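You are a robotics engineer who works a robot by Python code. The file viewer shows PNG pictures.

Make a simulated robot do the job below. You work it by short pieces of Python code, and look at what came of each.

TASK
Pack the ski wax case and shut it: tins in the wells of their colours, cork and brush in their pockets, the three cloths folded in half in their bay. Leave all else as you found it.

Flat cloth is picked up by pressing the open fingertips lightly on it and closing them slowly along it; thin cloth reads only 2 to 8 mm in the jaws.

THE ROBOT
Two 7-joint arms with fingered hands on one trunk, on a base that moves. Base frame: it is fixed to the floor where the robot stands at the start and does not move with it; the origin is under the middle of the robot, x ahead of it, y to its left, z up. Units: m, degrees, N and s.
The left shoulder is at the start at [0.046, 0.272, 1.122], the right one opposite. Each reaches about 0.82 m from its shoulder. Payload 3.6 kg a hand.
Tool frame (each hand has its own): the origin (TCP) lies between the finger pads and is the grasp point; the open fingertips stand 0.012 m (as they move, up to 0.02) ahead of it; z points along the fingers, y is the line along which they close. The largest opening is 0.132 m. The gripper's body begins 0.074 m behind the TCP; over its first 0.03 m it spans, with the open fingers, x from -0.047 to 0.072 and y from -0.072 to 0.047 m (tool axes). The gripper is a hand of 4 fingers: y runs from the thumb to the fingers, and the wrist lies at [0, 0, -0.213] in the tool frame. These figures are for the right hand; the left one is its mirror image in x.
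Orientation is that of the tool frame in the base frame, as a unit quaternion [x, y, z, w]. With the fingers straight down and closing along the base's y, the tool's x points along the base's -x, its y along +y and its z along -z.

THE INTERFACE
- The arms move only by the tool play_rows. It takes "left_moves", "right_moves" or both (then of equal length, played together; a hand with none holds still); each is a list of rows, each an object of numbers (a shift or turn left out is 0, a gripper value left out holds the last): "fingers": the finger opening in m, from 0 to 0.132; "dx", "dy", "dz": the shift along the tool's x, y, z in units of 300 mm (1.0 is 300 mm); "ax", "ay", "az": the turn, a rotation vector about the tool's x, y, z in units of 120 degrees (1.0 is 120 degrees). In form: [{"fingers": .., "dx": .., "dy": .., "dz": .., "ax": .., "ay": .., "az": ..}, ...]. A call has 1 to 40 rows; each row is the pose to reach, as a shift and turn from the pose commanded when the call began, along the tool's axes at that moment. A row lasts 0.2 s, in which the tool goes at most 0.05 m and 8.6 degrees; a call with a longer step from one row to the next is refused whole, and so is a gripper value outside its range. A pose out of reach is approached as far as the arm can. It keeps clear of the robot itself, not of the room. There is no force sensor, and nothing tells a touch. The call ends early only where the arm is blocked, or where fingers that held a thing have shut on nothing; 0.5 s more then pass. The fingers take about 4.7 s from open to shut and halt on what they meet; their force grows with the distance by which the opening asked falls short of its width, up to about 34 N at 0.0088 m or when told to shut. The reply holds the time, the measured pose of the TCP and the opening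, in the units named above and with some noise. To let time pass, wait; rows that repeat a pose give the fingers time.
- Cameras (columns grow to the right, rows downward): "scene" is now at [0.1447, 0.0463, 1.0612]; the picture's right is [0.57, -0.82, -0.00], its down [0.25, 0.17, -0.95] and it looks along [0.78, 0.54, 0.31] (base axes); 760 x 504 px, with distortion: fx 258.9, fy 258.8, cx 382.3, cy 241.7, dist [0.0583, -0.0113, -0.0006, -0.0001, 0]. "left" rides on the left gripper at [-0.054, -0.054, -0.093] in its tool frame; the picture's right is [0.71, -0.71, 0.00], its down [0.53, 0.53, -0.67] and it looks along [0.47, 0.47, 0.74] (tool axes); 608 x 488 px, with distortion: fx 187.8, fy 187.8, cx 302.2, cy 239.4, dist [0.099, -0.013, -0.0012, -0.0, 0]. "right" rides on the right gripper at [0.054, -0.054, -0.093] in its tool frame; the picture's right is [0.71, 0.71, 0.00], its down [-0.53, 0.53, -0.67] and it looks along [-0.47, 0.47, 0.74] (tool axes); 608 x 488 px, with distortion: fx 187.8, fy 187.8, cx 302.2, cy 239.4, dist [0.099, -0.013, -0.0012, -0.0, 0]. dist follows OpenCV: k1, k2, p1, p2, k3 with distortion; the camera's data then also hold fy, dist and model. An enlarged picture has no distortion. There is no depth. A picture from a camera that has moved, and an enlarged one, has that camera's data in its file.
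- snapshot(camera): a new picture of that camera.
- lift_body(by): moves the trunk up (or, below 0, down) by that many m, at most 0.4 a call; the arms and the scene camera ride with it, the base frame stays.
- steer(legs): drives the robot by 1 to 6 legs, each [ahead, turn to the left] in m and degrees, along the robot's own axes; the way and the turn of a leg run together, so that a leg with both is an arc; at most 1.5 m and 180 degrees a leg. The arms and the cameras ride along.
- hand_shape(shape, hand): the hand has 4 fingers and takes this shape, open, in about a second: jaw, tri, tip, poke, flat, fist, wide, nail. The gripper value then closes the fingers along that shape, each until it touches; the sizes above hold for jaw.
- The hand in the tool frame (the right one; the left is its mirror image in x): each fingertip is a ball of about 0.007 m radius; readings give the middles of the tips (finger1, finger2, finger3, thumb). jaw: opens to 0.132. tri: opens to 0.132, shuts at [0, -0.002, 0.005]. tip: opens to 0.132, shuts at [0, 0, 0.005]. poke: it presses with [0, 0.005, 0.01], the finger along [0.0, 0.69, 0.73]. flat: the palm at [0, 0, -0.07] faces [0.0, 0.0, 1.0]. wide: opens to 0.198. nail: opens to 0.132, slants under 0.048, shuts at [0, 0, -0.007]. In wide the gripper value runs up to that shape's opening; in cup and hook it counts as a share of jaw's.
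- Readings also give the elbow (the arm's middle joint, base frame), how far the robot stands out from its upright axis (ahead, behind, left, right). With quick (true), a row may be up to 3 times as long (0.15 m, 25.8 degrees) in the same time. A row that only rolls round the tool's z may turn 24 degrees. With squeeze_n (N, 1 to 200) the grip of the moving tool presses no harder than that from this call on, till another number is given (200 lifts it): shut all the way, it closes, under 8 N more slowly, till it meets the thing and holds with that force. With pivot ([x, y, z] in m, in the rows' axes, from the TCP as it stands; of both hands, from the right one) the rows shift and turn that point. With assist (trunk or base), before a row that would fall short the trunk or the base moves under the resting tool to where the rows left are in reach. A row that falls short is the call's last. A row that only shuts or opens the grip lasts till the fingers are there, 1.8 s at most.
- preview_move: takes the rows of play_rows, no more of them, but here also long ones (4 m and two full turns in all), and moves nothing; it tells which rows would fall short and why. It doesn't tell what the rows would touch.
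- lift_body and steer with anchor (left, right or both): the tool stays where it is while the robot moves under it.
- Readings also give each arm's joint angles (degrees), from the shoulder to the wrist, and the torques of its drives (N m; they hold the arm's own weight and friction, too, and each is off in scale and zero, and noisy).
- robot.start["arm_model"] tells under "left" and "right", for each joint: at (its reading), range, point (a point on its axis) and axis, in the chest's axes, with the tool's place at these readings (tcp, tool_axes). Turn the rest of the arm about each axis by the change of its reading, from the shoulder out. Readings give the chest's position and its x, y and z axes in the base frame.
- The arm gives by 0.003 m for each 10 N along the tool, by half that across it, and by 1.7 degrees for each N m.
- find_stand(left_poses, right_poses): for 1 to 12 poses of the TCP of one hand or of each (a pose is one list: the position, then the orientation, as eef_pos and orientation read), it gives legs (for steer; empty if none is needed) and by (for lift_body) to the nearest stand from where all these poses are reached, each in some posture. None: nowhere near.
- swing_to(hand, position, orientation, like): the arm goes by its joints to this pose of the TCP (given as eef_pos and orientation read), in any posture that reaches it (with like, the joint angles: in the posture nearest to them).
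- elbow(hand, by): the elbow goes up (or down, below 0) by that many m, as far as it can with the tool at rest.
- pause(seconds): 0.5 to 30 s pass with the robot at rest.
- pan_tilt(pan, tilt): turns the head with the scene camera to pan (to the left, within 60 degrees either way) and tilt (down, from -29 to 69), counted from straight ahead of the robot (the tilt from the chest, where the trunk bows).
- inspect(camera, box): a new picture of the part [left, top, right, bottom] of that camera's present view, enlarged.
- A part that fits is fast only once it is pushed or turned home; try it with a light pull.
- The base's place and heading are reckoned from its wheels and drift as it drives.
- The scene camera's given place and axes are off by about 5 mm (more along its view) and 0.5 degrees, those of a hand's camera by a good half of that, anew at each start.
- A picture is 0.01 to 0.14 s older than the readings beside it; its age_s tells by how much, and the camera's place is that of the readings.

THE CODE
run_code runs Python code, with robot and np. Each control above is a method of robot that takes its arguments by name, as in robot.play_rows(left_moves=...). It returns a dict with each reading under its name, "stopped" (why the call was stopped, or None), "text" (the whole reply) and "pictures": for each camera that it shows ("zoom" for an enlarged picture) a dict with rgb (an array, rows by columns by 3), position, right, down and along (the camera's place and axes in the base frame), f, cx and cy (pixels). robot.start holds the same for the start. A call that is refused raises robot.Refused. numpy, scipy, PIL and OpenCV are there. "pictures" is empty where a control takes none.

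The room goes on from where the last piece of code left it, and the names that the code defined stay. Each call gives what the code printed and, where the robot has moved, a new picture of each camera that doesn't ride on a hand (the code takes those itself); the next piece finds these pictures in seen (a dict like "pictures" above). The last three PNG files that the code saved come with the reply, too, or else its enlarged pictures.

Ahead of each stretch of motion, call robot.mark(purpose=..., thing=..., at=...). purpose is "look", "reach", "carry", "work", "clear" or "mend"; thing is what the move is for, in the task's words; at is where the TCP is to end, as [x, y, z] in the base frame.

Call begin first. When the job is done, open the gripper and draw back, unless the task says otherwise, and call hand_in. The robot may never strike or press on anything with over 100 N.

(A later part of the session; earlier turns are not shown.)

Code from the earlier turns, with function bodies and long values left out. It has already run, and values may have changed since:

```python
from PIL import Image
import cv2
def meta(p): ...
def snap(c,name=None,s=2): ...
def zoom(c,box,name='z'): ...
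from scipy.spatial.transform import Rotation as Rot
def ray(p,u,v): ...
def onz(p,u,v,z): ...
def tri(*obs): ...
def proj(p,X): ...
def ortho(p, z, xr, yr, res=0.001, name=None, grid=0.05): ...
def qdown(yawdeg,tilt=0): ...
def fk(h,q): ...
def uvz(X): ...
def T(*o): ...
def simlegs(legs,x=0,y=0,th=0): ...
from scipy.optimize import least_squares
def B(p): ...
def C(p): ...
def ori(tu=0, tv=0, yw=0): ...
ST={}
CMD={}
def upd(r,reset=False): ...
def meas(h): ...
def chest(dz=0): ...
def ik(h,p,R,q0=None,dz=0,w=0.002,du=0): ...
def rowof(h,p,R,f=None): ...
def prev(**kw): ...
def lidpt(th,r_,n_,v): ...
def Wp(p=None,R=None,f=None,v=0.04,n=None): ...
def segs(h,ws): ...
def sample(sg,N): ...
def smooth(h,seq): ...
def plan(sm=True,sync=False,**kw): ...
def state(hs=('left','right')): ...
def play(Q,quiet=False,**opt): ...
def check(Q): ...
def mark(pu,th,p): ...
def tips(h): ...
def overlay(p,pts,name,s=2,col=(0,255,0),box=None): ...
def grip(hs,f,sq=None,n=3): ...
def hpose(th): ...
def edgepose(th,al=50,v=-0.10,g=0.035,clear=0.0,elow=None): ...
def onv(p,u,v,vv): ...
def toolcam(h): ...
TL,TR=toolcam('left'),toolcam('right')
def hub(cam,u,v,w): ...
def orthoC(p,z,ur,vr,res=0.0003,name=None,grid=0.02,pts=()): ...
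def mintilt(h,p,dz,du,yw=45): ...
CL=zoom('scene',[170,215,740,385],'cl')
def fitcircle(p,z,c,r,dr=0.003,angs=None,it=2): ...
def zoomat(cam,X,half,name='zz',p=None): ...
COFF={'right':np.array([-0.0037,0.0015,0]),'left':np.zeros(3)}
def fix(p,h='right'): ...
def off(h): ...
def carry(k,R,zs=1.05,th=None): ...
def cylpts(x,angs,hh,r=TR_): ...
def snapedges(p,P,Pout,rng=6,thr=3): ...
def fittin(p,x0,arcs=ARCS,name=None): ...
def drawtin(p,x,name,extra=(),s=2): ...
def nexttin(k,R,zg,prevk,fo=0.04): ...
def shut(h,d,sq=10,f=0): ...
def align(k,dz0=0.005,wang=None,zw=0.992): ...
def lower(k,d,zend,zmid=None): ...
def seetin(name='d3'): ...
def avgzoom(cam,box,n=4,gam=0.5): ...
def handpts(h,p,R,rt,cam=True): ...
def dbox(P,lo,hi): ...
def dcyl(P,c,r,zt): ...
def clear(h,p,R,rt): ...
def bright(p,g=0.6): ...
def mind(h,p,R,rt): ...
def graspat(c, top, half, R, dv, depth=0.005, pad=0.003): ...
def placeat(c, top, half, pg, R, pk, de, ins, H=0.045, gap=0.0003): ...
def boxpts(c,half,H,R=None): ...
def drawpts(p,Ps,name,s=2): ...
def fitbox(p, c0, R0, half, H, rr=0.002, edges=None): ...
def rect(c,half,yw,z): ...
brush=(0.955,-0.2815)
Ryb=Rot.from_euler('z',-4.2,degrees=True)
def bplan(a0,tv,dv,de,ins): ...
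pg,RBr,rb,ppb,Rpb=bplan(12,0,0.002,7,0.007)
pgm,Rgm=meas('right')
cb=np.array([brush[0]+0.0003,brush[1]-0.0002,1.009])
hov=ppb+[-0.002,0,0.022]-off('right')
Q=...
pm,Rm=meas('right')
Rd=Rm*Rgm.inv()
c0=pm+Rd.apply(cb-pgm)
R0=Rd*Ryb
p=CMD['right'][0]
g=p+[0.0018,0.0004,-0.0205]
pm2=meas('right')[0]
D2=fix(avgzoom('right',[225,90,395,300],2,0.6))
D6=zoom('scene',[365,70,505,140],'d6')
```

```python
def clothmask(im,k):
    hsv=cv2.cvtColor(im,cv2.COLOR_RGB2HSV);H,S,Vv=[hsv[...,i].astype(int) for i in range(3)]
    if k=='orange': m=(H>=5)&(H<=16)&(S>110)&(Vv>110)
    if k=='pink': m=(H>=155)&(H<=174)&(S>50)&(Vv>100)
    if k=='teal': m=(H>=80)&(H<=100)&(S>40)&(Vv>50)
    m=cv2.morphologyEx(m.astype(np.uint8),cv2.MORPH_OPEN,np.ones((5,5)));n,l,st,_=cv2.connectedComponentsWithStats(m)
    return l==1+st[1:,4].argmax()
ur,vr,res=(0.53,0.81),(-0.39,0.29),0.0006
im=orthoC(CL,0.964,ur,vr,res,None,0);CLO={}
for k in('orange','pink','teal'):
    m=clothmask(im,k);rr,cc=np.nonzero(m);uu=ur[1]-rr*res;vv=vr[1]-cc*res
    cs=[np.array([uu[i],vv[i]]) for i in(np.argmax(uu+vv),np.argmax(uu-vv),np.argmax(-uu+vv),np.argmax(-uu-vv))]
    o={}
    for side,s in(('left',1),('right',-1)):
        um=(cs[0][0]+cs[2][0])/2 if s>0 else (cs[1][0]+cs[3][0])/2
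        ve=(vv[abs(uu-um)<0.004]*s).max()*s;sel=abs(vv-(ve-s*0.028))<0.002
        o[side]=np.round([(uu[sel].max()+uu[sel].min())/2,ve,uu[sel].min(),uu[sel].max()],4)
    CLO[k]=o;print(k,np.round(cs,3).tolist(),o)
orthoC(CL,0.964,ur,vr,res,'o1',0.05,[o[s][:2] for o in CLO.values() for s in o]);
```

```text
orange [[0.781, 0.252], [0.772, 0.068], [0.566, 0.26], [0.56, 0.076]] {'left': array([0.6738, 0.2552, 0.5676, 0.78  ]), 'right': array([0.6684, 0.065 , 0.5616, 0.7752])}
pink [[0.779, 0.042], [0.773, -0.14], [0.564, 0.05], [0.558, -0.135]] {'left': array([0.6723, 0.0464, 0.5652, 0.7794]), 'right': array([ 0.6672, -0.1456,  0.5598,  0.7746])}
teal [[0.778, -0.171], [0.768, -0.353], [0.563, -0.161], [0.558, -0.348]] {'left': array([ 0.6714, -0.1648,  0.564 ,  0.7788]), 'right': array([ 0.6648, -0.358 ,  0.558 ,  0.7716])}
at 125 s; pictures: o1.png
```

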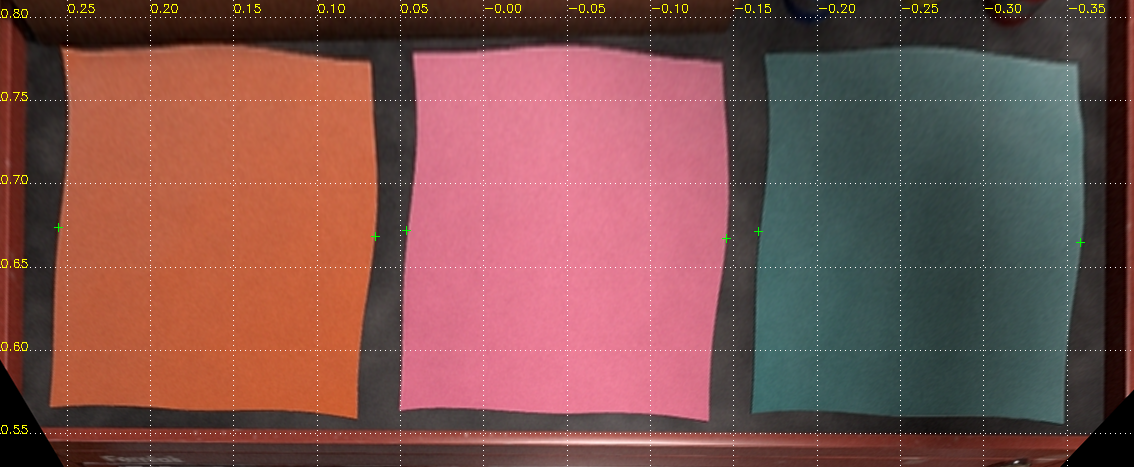

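```python
YW={'left':135,'right':45};SG={'left':1,'right':-1}
def pinchpose(h,q,f,lean=12,tu=0,yw=-2):
    R=ori(tu,-SG[h]*lean,YW[h]+yw);r=f/2+0.007
    return np.array(q,float)-R.apply([-SG[h]*r/2,-r/2,0.005]),R
def outer(h):
    t=tips(h);return t[[0,3]]
AOFF={'left':np.array([0.003,0.002]),'right':np.array([0.003,0.004])}
def pq(k,h,z): o=CLO[k][h];return np.array([o[0]+AOFF[h][0],o[1]+AOFF[h][1]-SG[h]*0.024,z])
F0=0.056
pl,Rl=pinchpose('left',pq('orange','left',1.005),F0);pr,Rr=pinchpose('right',pq('orange','right',1.005),F0);print(pl,pr)
p,R0_=CMD['right']
Q=plan(sync=True,right=[Wp(p+[-0.008,0,0.028],v=0.014),Wp([0.905,p[1]+0.01,1.08],v=0.028),Wp([0.76,0.05,1.08],ori(4,10,43),F0),Wp(pr+[0.01,0,0.04],Rr,v=0.035),Wp(pr,v=0.02)],
   left=[Wp(),Wp(),Wp([0.70,0.215,1.10],ori(0,-10,133),F0),Wp(pl+[0.005,0,0.04],Rl),Wp(pl)])
if check(Q):
    mark('reach','orange cloth',pr);play(Q)
R13=snap('right');L13=snap('left');D6=zoom('scene',[150,60,450,260],'d6')
print(ST['left_joint torques'],ST['right_joint torques'])
```

```text
[0.67593628 0.21004639 1.01503316] [0.67226372 0.11615361 1.01503316]
preview(16): every row is in reach
right at [0.6736 0.1166 1.0145] err mm [ 1.3  0.4 -0.5] deg 0.3 open 0.056 q [100.7, 14.1, -96.4, 84.0, -76.5, 55.4, 132.2]
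left at [0.6769 0.2104 1.0144] err mm [ 1.   0.3 -0.6] deg 0.3 open 0.0557 q [89.9, 61.8, -99.0, 116.3, -83.5, 54.5, 110.8]
[12.2, 4.06, 4.38, -0.15, -0.07, -0.21, -0.11] [12.96, 4.61, 4.75, -1.08, 0.0, 0.02, 0.02]
at 129 s; pictures: scene, right.png, left.png, d6.png
```

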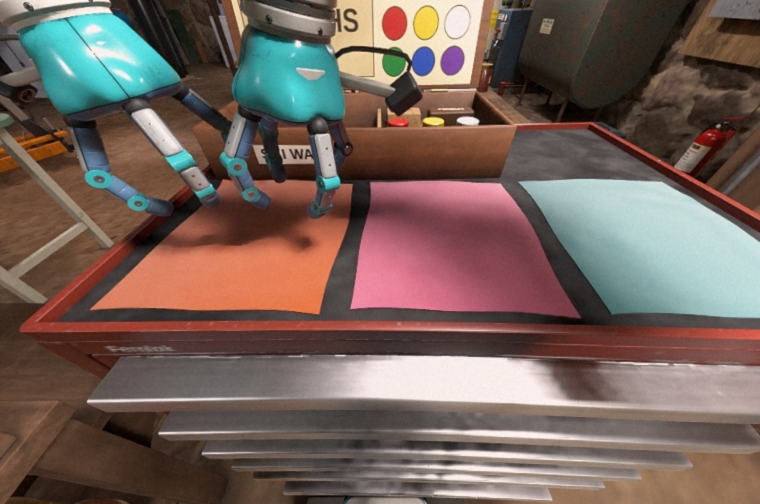

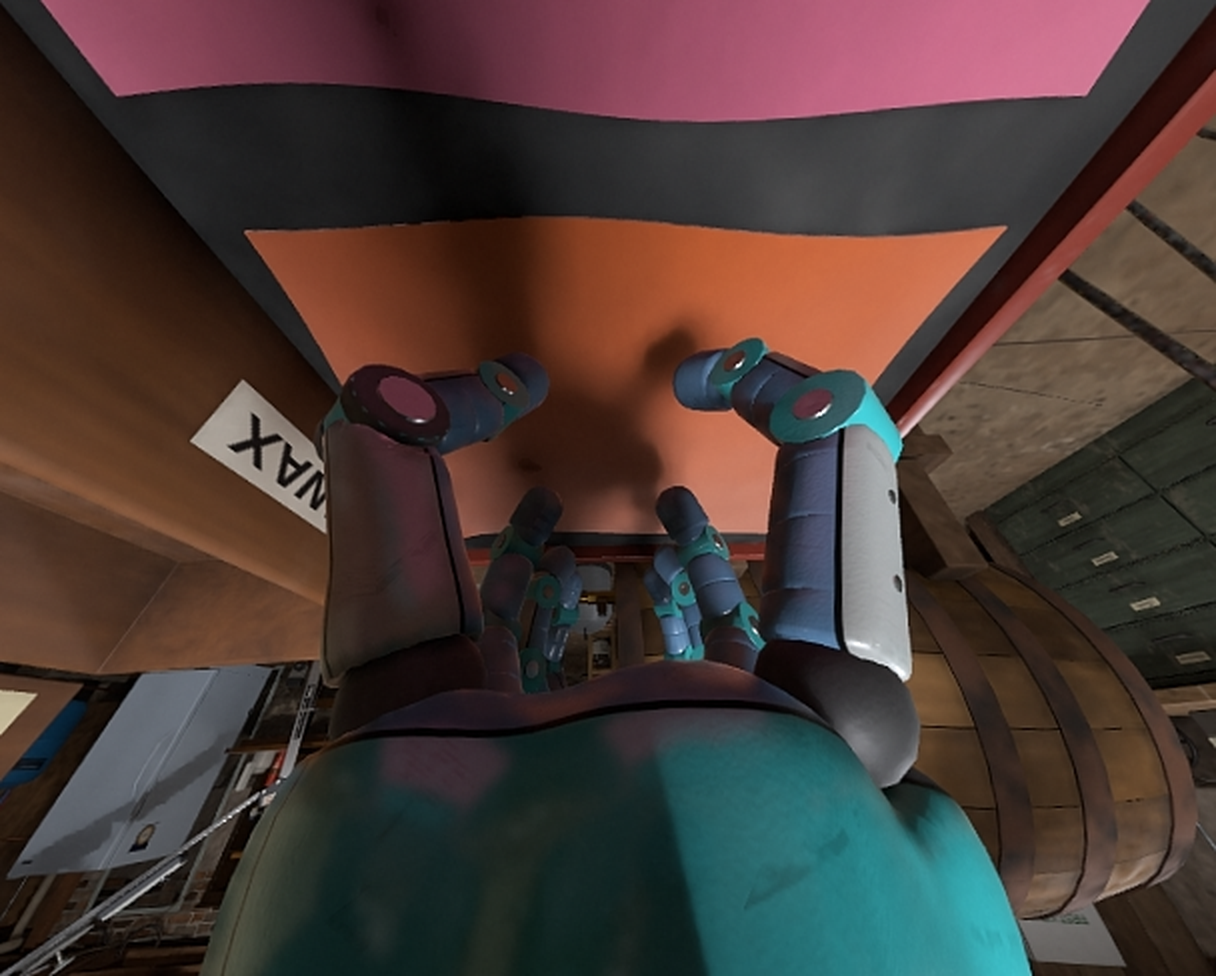

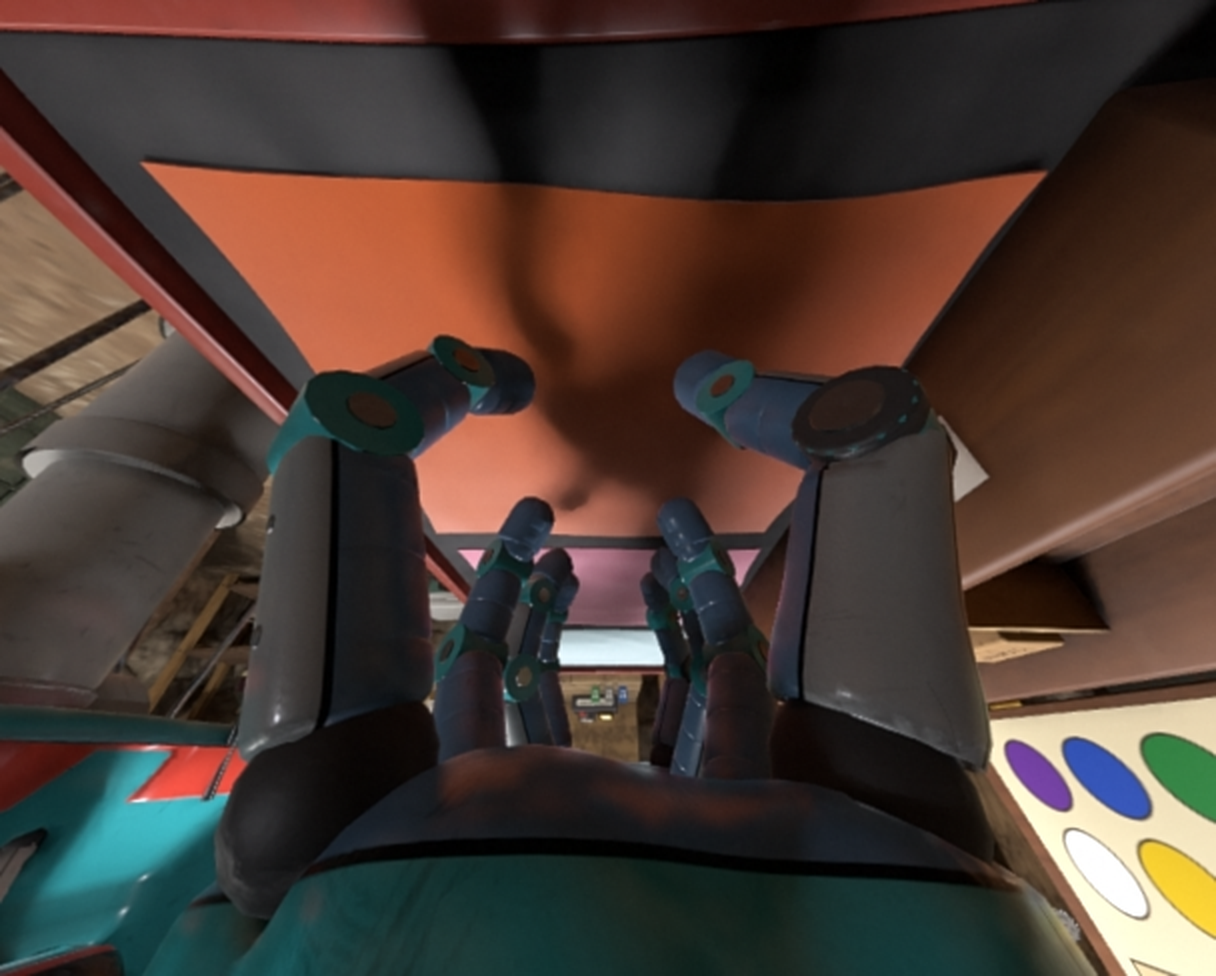

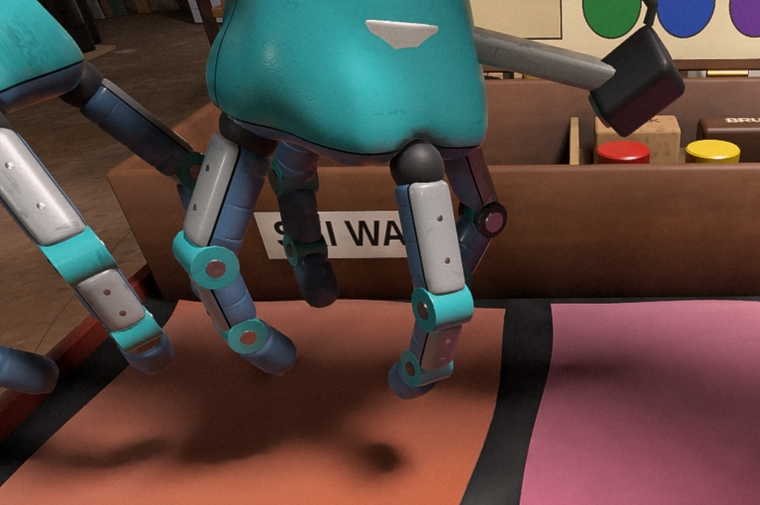

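```python
def px(u,v): return u/2-0.25,v/2-0.25
TRf=fix(TR)
def onplane(cam,uv,axis,val):
    d=ray(cam,*px(*uv));t=(val-cam['position'][axis])/d[axis];return cam['position']+t*d
feat=[((810,404),(371,408),1,-0.0095),((737,357),(463,358),1,-0.0085),((398,399),(846,404),0,0.0095),((505,382),(722,385),0,0.0085),((540,487),(677,498),2,0.011),((677,486),(533,497),2,0.011)]
X3=np.array([onplane(TRf,a,ax,val) for a,b,ax,val in feat])*[-1,1,1];obsL=np.array([px(*b) for a,b,_,_ in feat]);print(np.round(X3,4))
def rs(o):
    q=dict(TL);q['position']=TL['position']+o[0]*TL['right']+o[1]*TL['down']+o[2]*TL['along'];return (proj(q,X3)-obsL).ravel()
f=least_squares(rs,np.zeros(3),x_scale=1e-3);print(f.x,np.round(f.fun,1))
p,R=meas('left');print('told-nominal L',R.inv().apply(C(L13['position'])-p)-TL['position']);p,R=meas('right');print('R',R.inv().apply(C(R13['position'])-p)-TR['position'])
COFF['left']=f.x
for z in(0.963,0.966,0.969):
    a,b=uvz(onz(fix(R13),*px(246,232),z)),uvz(onz(fix(R13),*px(1006,227),z));c,d=uvz(onz(fix(L13,'left'),*px(1045,171),z)),uvz(onz(fix(L13,'left'),*px(142,162),z))
    print(z,'R',a,b,round(np.linalg.norm(a-b),4),'L',c,d,round(np.linalg.norm(c-d),4))
print('R edge',uvz(onz(fix(R13),*px(610,218),0.966)),'L edge',uvz(onz(fix(L13,'left'),*px(605,189),0.966)))
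print(outer('left'),outer('right'))
```

```text
[[-0.0508 -0.0095 -0.0398]
 [-0.0452 -0.0085 -0.0117]
 [-0.0095 -0.0565 -0.0452]
 [-0.0085 -0.0435 -0.0207]
 [ 0.0367 -0.0036  0.011 ]
 [-0.0006  0.033   0.011 ]]
[ 0.00330446 -0.00092377  0.00748861] [ 1.1  1.2 -0.6 -0.5  1.7  0.7 -2.3 -0.2 -1.3 -1.9 -1.5 -2. ]
told-nominal L [0.00044574 0.00026128 0.00118284]
R [0.00122646 0.00097174 0.00133053]
0.963 R [0.7758 0.0733 0.963 ] [0.5597 0.0804 0.963 ] 0.2162 L [0.7886 0.2556 0.963 ] [0.5724 0.264  0.963 ] 0.2164
0.966 R [0.7733 0.0722 0.966 ] [0.5624 0.0791 0.966 ] 0.211 L [0.786  0.2567 0.966 ] [0.5752 0.2649 0.966 ] 0.211
0.969 R [0.7709 0.071  0.969 ] [0.5651 0.0777 0.969 ] 0.2059 L [0.7833 0.2577 0.969 ] [0.578  0.2657 0.969 ] 0.2055
R edge [0.6722 0.0689 0.966 ] L edge [0.6822 0.2607 0.966 ]
[[0.65309851 0.23435509 1.00452708]
 [0.70279623 0.23308583 1.00364084]] [[0.64866113 0.09480805 1.00504062]
 [0.69740404 0.09259212 1.00468196]]
at 129 s; pictures: none, as the robot has not moved
```

```python
TR2=dict(TR);TR2['position']=TR['position']+[0.0012,0.001,0.0013];TL2=dict(TL);TL2['position']=TL['position']+[0.0005,0.0003,0.0012]
TRf=fix(TR2);X3=np.array([onplane(TRf,a,ax,val) for a,b,ax,val in feat])*[-1,1,1]
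def rs(o):
    q=dict(TL2);q['position']=TL2['position']+o[0]*TL['right']+o[1]*TL['down']+o[2]*TL['along'];return (proj(q,X3)-obsL).ravel()
f=least_squares(rs,np.zeros(3),x_scale=1e-3);print(f.x,np.round(f.fun,1),np.round(X3,4))
COFF['left']=f.x*[0,1,0.8]
for z in(0.963,0.966):
    c,d=uvz(onz(fix(L13,'left'),*px(1045,171),z)),uvz(onz(fix(L13,'left'),*px(142,162),z));print(z,c,d,round(np.linalg.norm(c-d),4),uvz(onz(fix(L13,'left'),*px(605,189),z)))
D1=zoom('left',[220,150,390,290],'zz');drawpts(fix(D1,'left'),[tips('left'),tips('right')],'d1')
D2=zoom('right',[220,150,390,290],'zz');drawpts(fix(D2),[tips('right'),tips('left')],'d2')
```

```text
[ 0.00151423 -0.00153113  0.00714855] [ 1.   1.3 -0.5 -0.5  1.6  0.6 -2.3 -0.3 -1.1 -1.9 -1.5 -1.9] [[-0.052  -0.0095 -0.0397]
 [-0.0465 -0.0085 -0.0121]
 [-0.0095 -0.0556 -0.0425]
 [-0.0085 -0.0421 -0.0173]
 [ 0.0344 -0.0033  0.011 ]
 [-0.0025  0.0329  0.011 ]]
0.963 [0.7858 0.2573 0.963 ] [0.5687 0.2658 0.963 ] 0.2173 [0.6789 0.2615 0.963 ]
0.966 [0.7832 0.2584 0.966 ] [0.5715 0.2666 0.966 ] 0.2119 [0.679  0.2624 0.966 ]
at 129 s; pictures: d1.png, zz.png, d2.png
```

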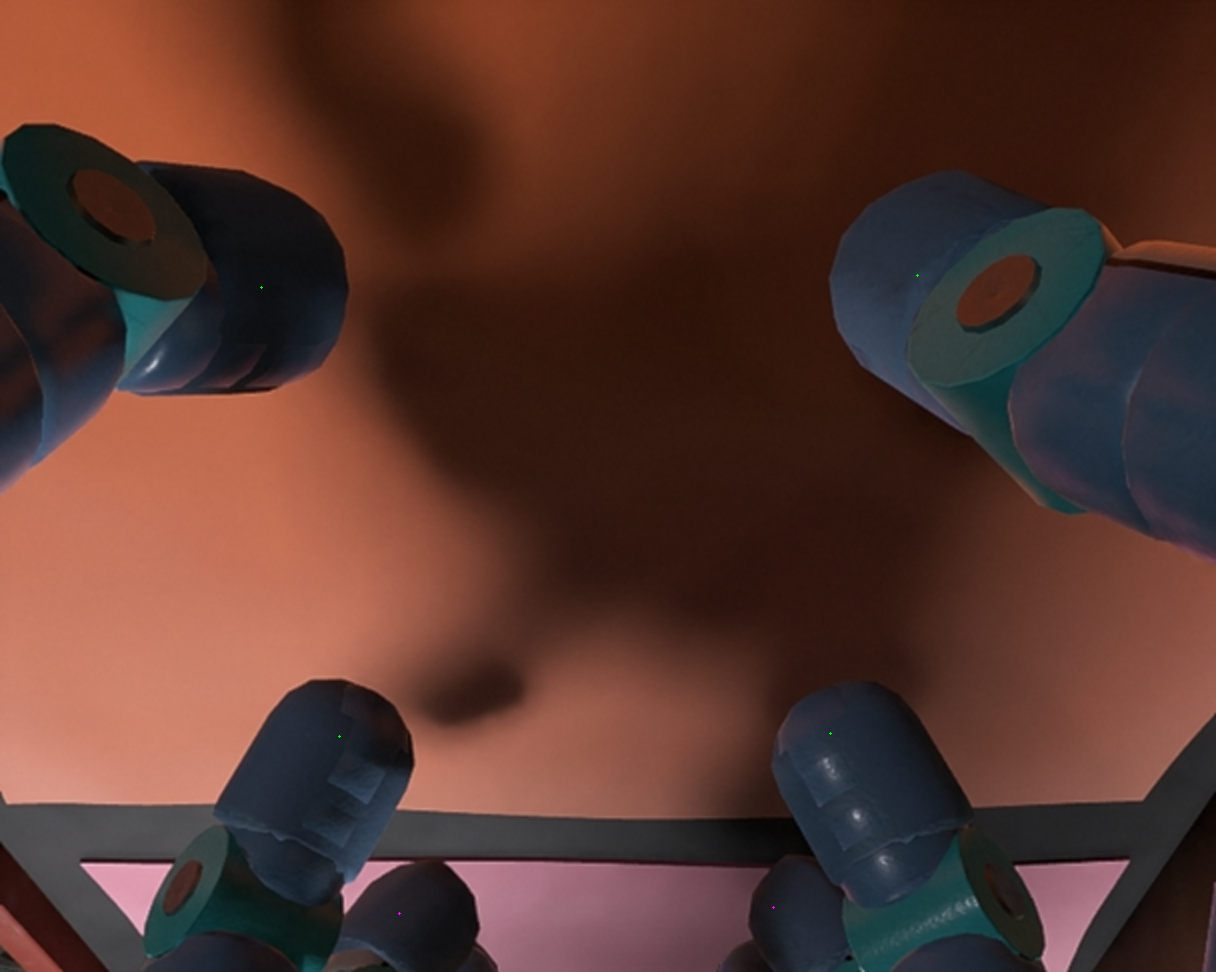

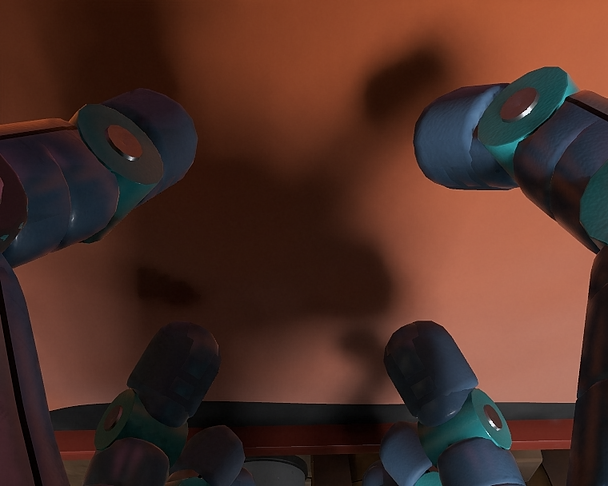

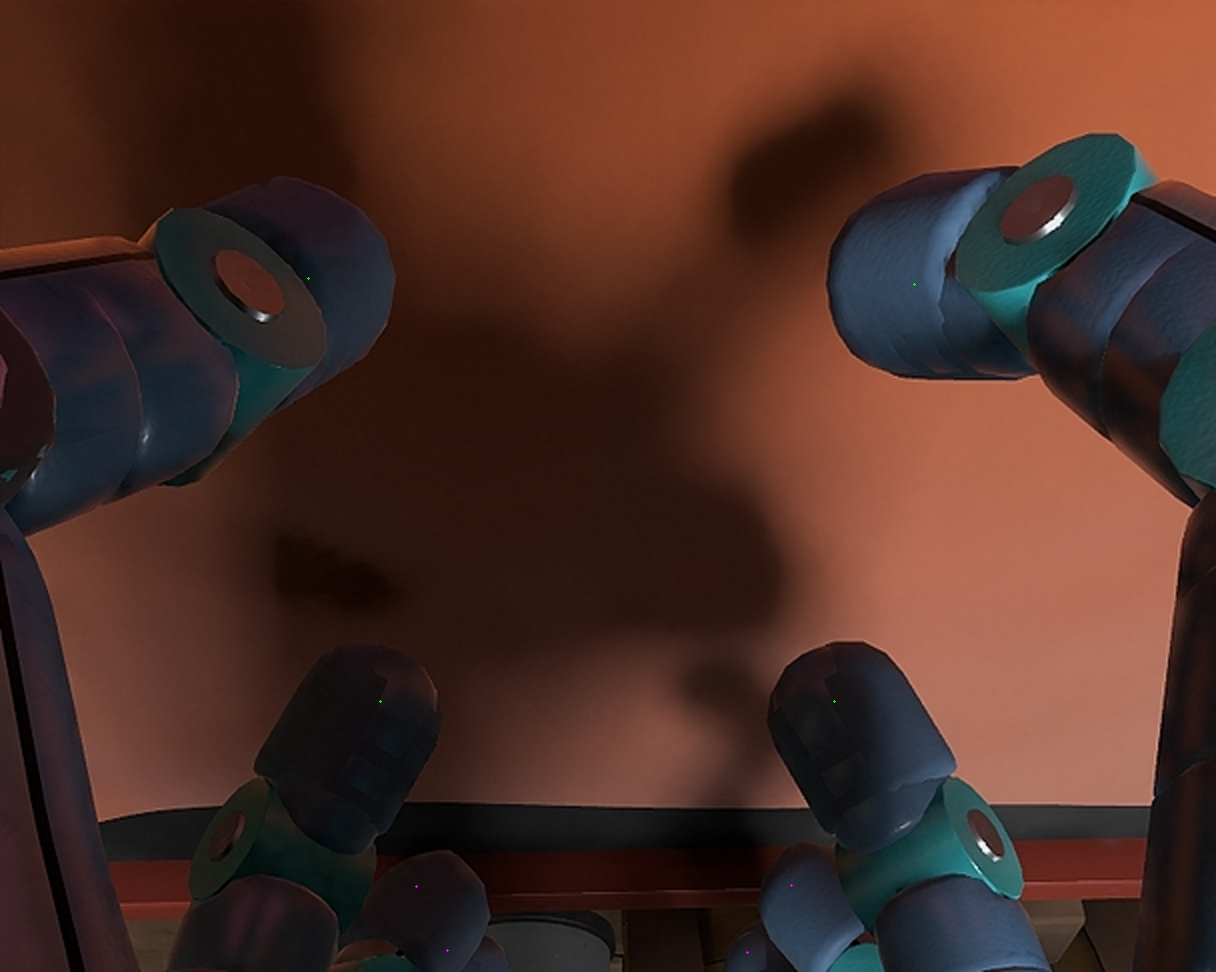

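```python
def force(h,t0):
    p,R,pts,ax=fk(h,ST[h+'_joint angles']);J=np.cross(ax,p-pts);d=np.array(ST[h+'_joint torques'])-t0
    return np.round(-np.linalg.lstsq(J,d,rcond=None)[0],1)
T0={h:np.array(ST[h+'_joint torques']) for h in YW}
PQ={'right':np.array([0.670,0.093,0.9705]),'left':np.array([0.6775,0.2372,0.9705])};OF={h:off(h) for h in YW}
W_={}
for h in YW:
    p,R=pinchpose(h,PQ[h],F0);p=p-OF[h];W_[h]=[Wp(p+[0,0,0.008],R,v=0.012),Wp(p,v=0.004)]
mark('reach','orange cloth',W_['right'][-1]['p'])
play(plan(sync=True,**W_))
for h in YW: print(h,np.round(outer(h),4).tolist(),force(h,T0[h]),ST[h+'_joint torques'],ST[h+'_fingertips'])
D6=zoom('scene',[130,150,380,300],'d6')
```

```text
left at [0.6763 0.2137 0.9808] err mm [ 0.6  0.  -0.4] deg 0.3 open 0.0557 q [86.2, 60.1, -100.6, 114.8, -87.7, 51.7, 111.4]
right at [0.6711 0.1159 0.981 ] err mm [ 1.5  0.2 -0.1] deg 0.2 open 0.056 q [97.9, 12.2, -98.9, 82.9, -79.2, 52.6, 133.0]
left [[0.6524, 0.2377, 0.9709], [0.7021, 0.2364, 0.97]] [ 0.4  0.2 -0.2] [12.38, 3.87, 4.25, 0.06, -0.07, -0.25, -0.14] [[-0.0349, 0.0, 0.0048], [0.0, 0.0351, 0.0046], [0.0348, 0.0001, 0.005], [-0.0002, -0.0356, 0.0057]]
right [[0.6461, 0.0941, 0.9715], [0.6949, 0.0919, 0.9712]] [ 1.1  0.7 -0.7] [13.11, 4.37, 4.64, -0.52, 0.06, -0.01, 0.0] [[0.0341, 0.0, 0.0049], [-0.0002, 0.0337, 0.0051], [-0.0341, 0.0001, 0.0053], [0.0, -0.0349, 0.0046]]
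at 130 s; pictures: scene, d6.png
```

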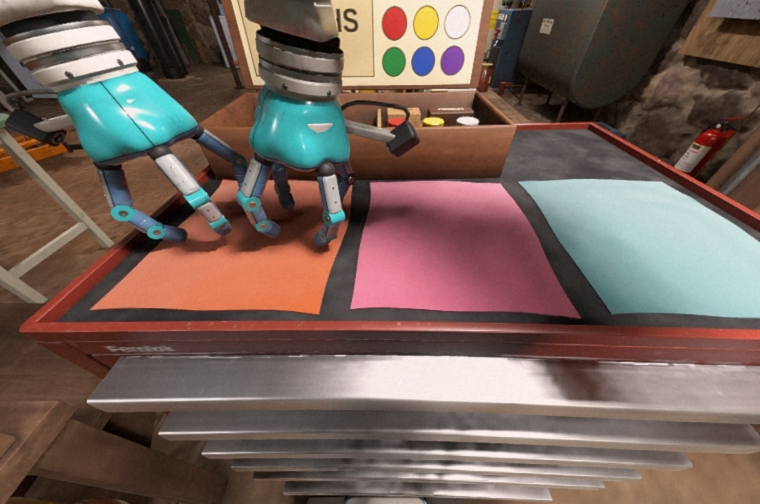

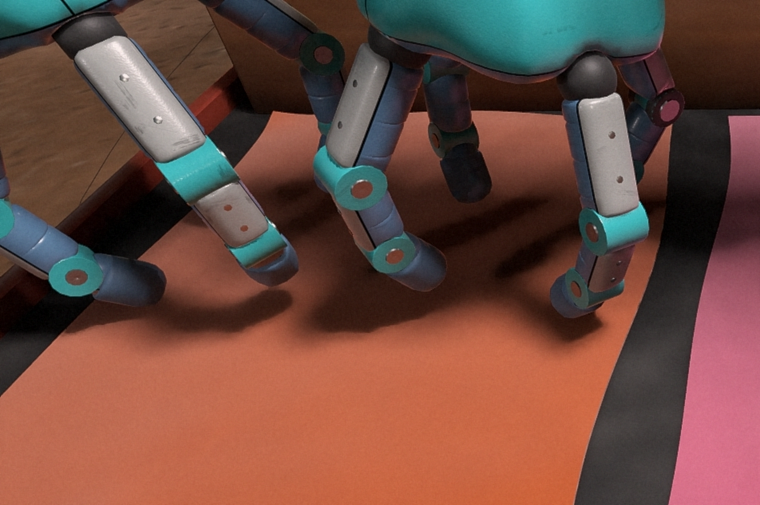

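```python
T1={h:np.array(ST[h+'_joint torques']) for h in YW}
def down(d):
    play(plan(sm=False,**{h:[Wp(CMD[h][0]-[0,0,d[h]],n=2)] for h in d}))
    for h in YW:
        print(h,np.round(outer(h),4).tolist(),force(h,T1[h]),ST[h+'_fingertips'])
down({'left':0.0025,'right':0.0025})
D6=zoom('scene',[130,150,380,300],'d6')
```

```text
left at [0.6756 0.2135 0.9784] err mm [ 0.  -0.2 -0.3] deg 0.3 open 0.0557 q [85.9, 59.9, -100.7, 114.7, -88.1, 51.5, 111.5]
right at [0.6711 0.1157 0.9794] err mm [ 1.6 -0.   0.8] deg 0.2 open 0.0542 q [97.8, 12.0, -99.1, 82.7, -79.4, 52.5, 133.1]
left [[0.6518, 0.2375, 0.9685], [0.7015, 0.2362, 0.9676]] [ 0.  -0.4 -1. ] [[-0.0349, 0.0, 0.0048], [0.0, 0.0351, 0.0046], [0.0348, 0.0001, 0.005], [-0.0002, -0.0356, 0.0057]]
right [[0.6464, 0.0936, 0.9697], [0.6947, 0.0924, 0.9689]] [ 0.5 -0.4  3.1] [[0.0342, -0.0004, 0.005], [-0.0002, 0.0337, 0.0051], [-0.0341, 0.0001, 0.0053], [-0.0002, -0.0343, 0.0055]]
at 132 s; pictures: scene, d6.png
```

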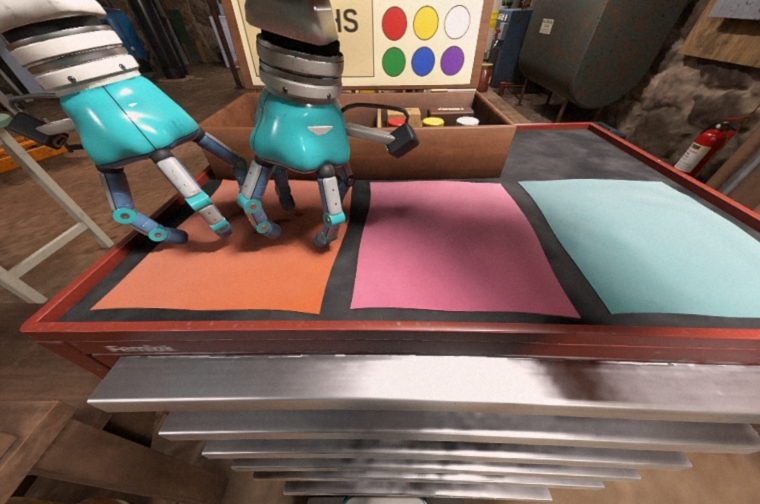

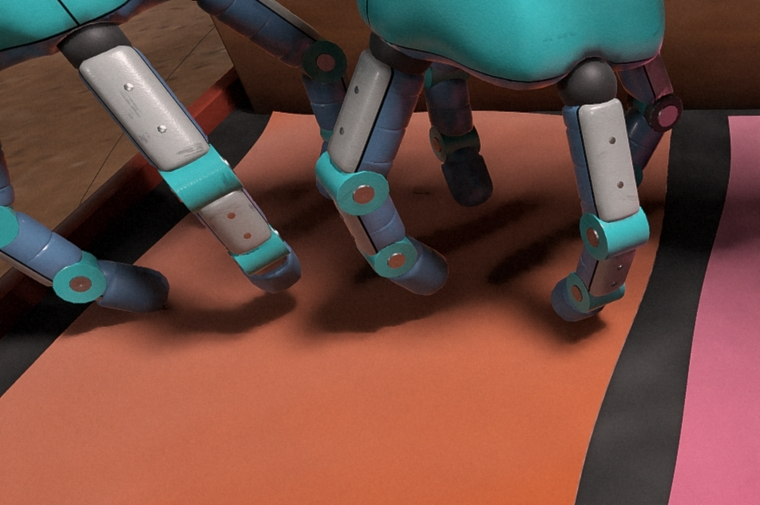

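```python
down({'left':0.0022,'right':0.0006})
D6=zoom('scene',[130,150,380,300],'d6')
```

```text
left at [0.6761 0.2135 0.9769] err mm [ 0.5 -0.2  0.4] deg 0.3 open 0.0557 q [85.7, 59.7, -100.7, 114.5, -88.2, 51.4, 111.4]
right at [0.6709 0.1158 0.979 ] err mm [1.4 0.1 1. ] deg 0.2 open 0.0558 q [97.8, 11.9, -99.1, 82.7, -79.4, 52.5, 133.1]
left [[0.6523, 0.2375, 0.967], [0.702, 0.2363, 0.9662]] [0.9 0.2 0.3] [[-0.0349, 0.0, 0.0048], [0.0, 0.0351, 0.0046], [0.0348, 0.0001, 0.005], [-0.0002, -0.0356, 0.0057]]
right [[0.6462, 0.0937, 0.9693], [0.6947, 0.0926, 0.968]] [-0.6 -1.   5.3] [[0.0342, -0.0004, 0.005], [-0.0002, 0.0337, 0.0051], [-0.0341, 0.0001, 0.0053], [-0.0003, -0.0344, 0.006]]
at 132 s; pictures: scene, d6.png
```

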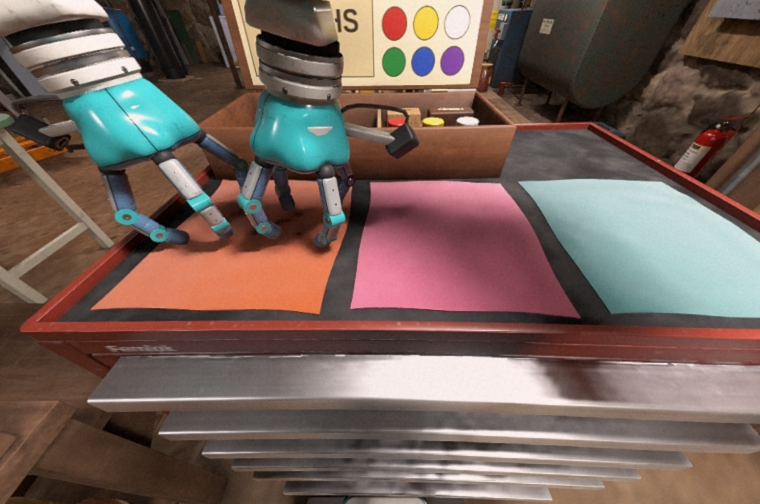

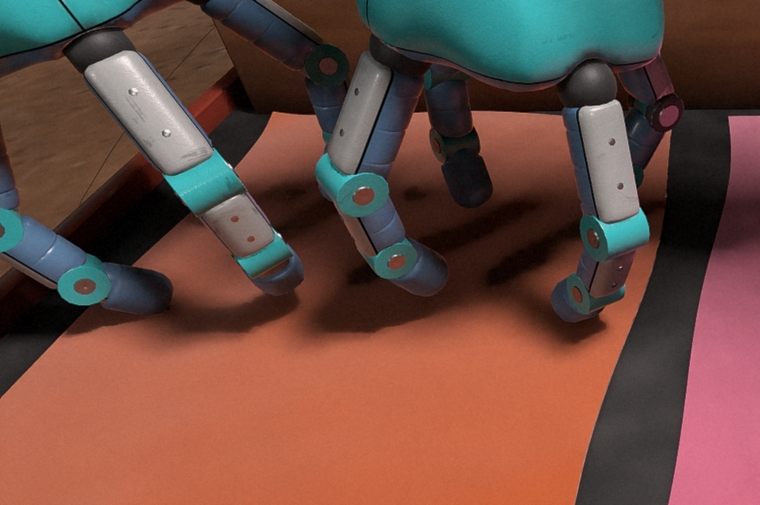

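```python
QC={h:CMD[h][0]+CMD[h][1].apply([-SG[h]*0.0175,-0.0175,0.005]) for h in YW};QC['left'][2]-=0.0013;print(QC)
LEAN={'left':(12,0),'right':(12,0)}
def closing(fs,sq=25):
    Q={h:[(*pinchpose(h,QC[h],max(f,0.008),*LEAN[h]),f) for f in fs] for h in YW}
    r=play(Q,squeeze_n=sq)
    for h in YW: print(h,np.round(outer(h),4).tolist(),force(h,T1[h]),ST[h+'_fingertips'])
mark('work','orange cloth',QC['right'])
closing([0.056,0.052,0.048,0.044,0.04,0.036,0.032,0.028])
D6=zoom('scene',[100,130,380,320],'d6');D1=zoom('left',[200,100,410,290],'d1');D2=zoom('right',[200,100,410,290],'d2')
```

```text
{'left': array([0.67649314, 0.23687064, 0.96513316]), 'right': array([0.66865602, 0.09255086, 0.96793316])}
left at [0.676  0.2234 0.9726] err mm [ 0.  -0.  -0.5] deg 0.3 open 0.0269 q [84.9, 61.0, -101.0, 114.5, -88.4, 51.0, 110.0]
right at [0.67   0.1071 0.9759] err mm [ 0.9  1.  -0. ] deg 0.2 open 0.027 q [97.4, 13.4, -99.7, 84.6, -80.1, 51.6, 133.5]
left [[0.6656, 0.2343, 0.9661], [0.6896, 0.2342, 0.9664]] [ 0.7 -1.4 -1. ] [[-0.0159, -0.0006, 0.0041], [0.0004, 0.0177, 0.0041], [0.0161, 0.0, 0.004], [0.0006, -0.018, 0.0038]]
right [[0.6572, 0.0956, 0.9693], [0.6828, 0.0952, 0.9702]] [-0.2  1.5  1.8] [[0.0179, -0.0004, 0.0041], [-0.0001, 0.0197, 0.005], [-0.02, 0.0002, 0.0055], [-0.0006, -0.018, 0.0031]]
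at 134 s; pictures: scene, d6.png, d1.png, d2.png
```

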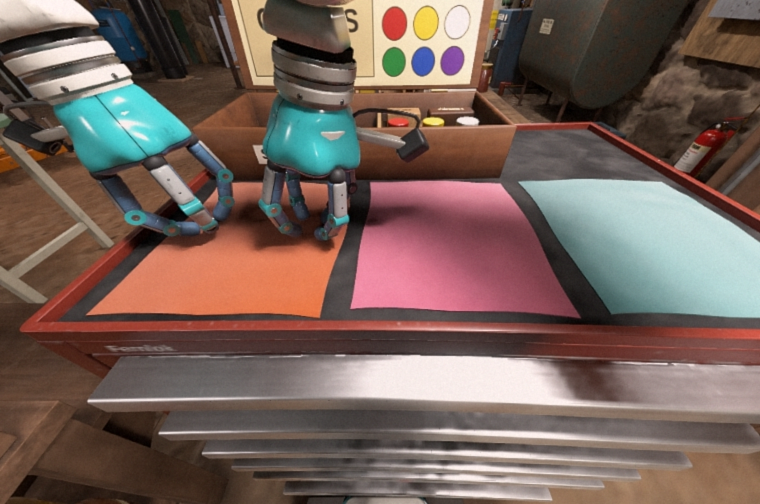

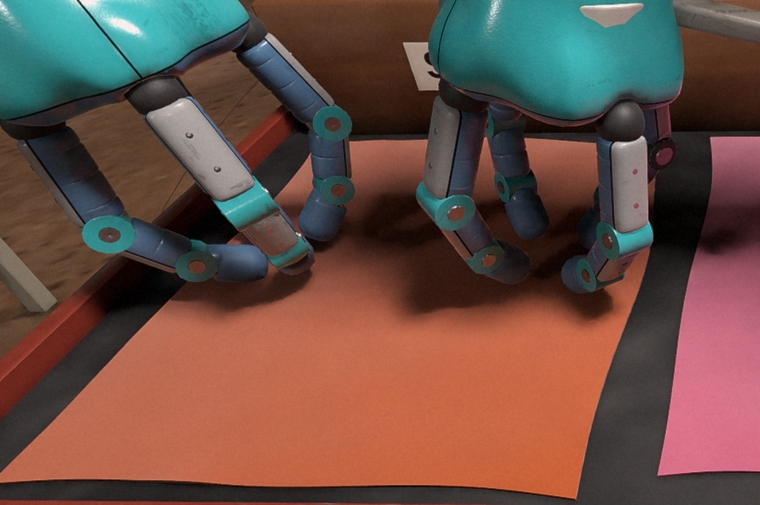

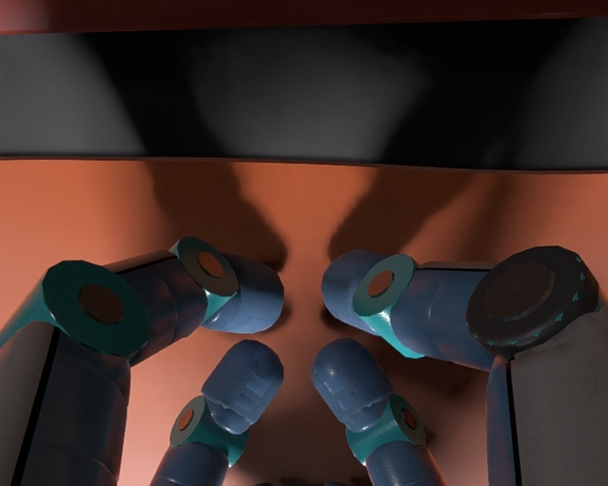

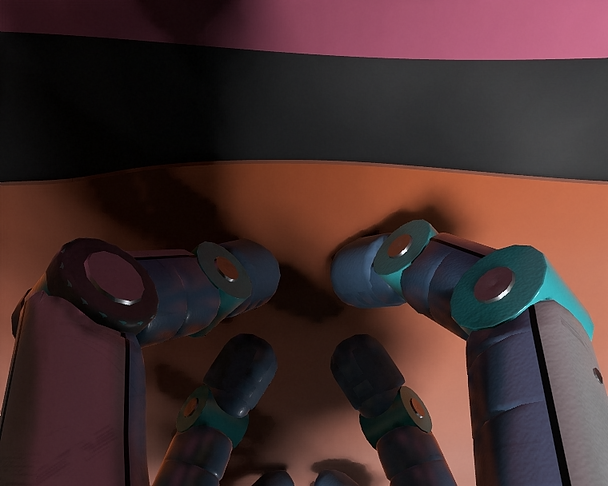

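```python
Rn=snap('right');Ln=snap('left')
def corners(p,k,z=0.9645,h=None,ur=(0.53,0.81),vr=(-0.39,0.29),res=0.0005):
    im=orthoC(p,z,ur,vr,res,None,0);hsv=cv2.cvtColor(im,cv2.COLOR_RGB2HSV);H,S,Vv=[hsv[...,i].astype(int) for i in range(3)]
    return im
a=orthoC(fix(Rn),0.9645,(0.54,0.80),(0.03,0.16),0.0004,None,0.02);b=orthoC(fix(Ln,'left'),0.9645,(0.54,0.80),(0.17,0.30),0.0004,None,0.02)
a0=orthoC(fix(R13),0.9645,(0.54,0.80),(0.03,0.16),0.0004,None,0.02);b0=orthoC(fix(L13,'left'),0.9645,(0.54,0.80),(0.17,0.30),0.0004,None,0.02)
Image.fromarray(np.hstack([b0,a0,b,a])).save('o1.png')
```

```text
at 134 s; pictures: right.png, left.png, o1.png
```

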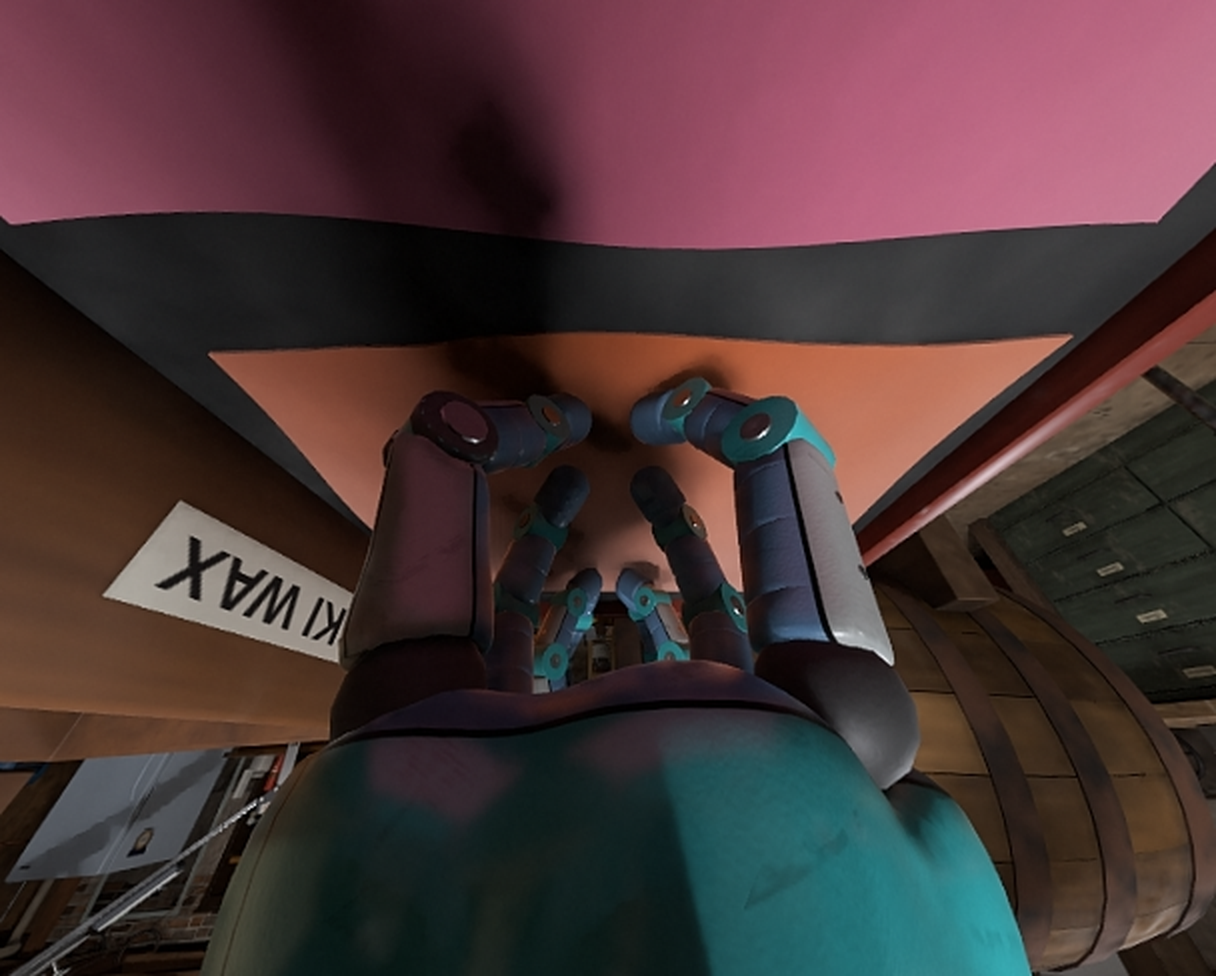

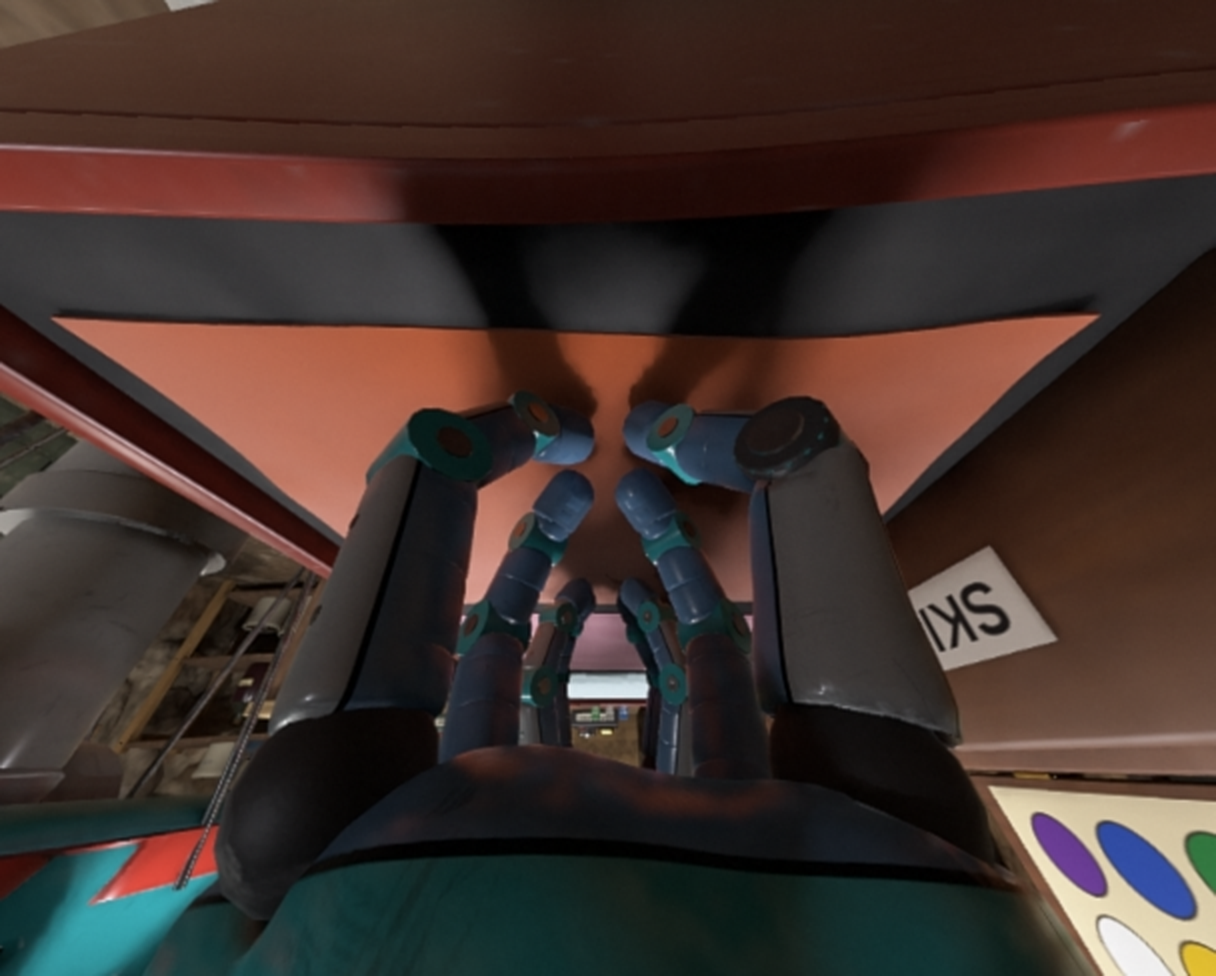

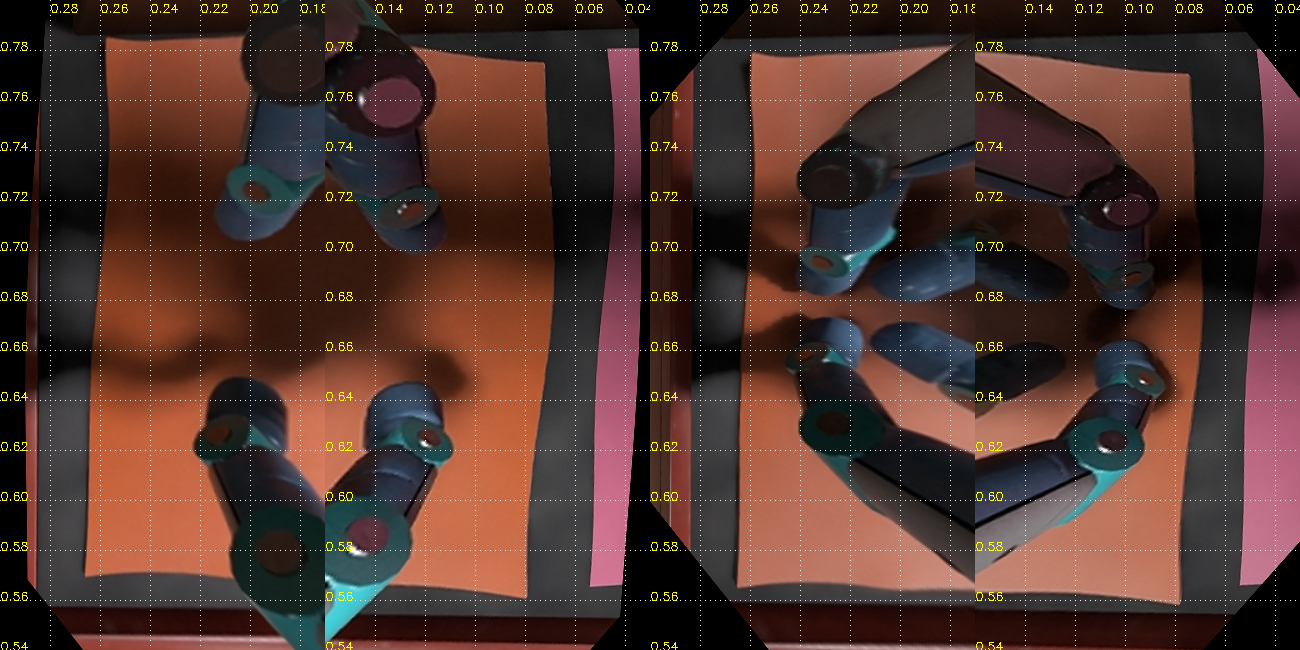

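```python
LEAN={'left':(12,0.8),'right':(12,1.0)}
QC['right'][:2]+=[-0.0035,0.001];QC['left'][:2]+=[-0.005,0]
ZP={'right':0.9664,'left':0.9638}
W_={}
for h in YW:
    p,R=CMD[h];up=QC[h]+[0,0,0.007];pa,Ra=pinchpose(h,up,F0,*LEAN[h]);QC[h][2]=ZP[h];pb,_=pinchpose(h,QC[h],F0,*LEAN[h])
    W_[h]=[Wp(p+[0,0,0.006],n=1.5),Wp(pa,Ra,F0),Wp(pa,n=1),Wp(pb,v=0.004)]
mark('mend','orange cloth',QC['right'])
play(plan(sync=True,**W_))
for h in YW: print(h,np.round(outer(h),4).tolist(),force(h,T1[h]),ST[h+'_fingertips'])
D6=zoom('scene',[100,130,380,320],'d6')
```

```text
left at [0.6707 0.2134 0.9761] err mm [ 0.2 -0.3  2.3] deg 0.4 open 0.0558 q [85.5, 60.1, -100.8, 116.2, -90.6, 51.3, 113.7]
right at [0.667  0.1169 0.9788] err mm [1.1 0.2 2.4] deg 0.5 open 0.055 q [98.4, 11.7, -99.6, 83.9, -80.8, 51.8, 135.2]
left [[0.6482, 0.2361, 0.9659], [0.6957, 0.2352, 0.9668]] [-0.8  1.4  5.3] [[-0.0332, 0.0, 0.0052], [-0.0001, 0.0355, 0.0051], [0.0346, 0.0, 0.0047], [0.0, -0.0341, 0.005]]
right [[0.6426, 0.0942, 0.9686], [0.6902, 0.0936, 0.9691]] [ 1.2 -0.7  5.6] [[0.0344, -0.0009, 0.0051], [0.0, 0.0342, 0.005], [-0.0335, -0.0006, 0.0054], [0.0001, -0.0339, 0.0052]]
at 137 s; pictures: scene, d6.png
```

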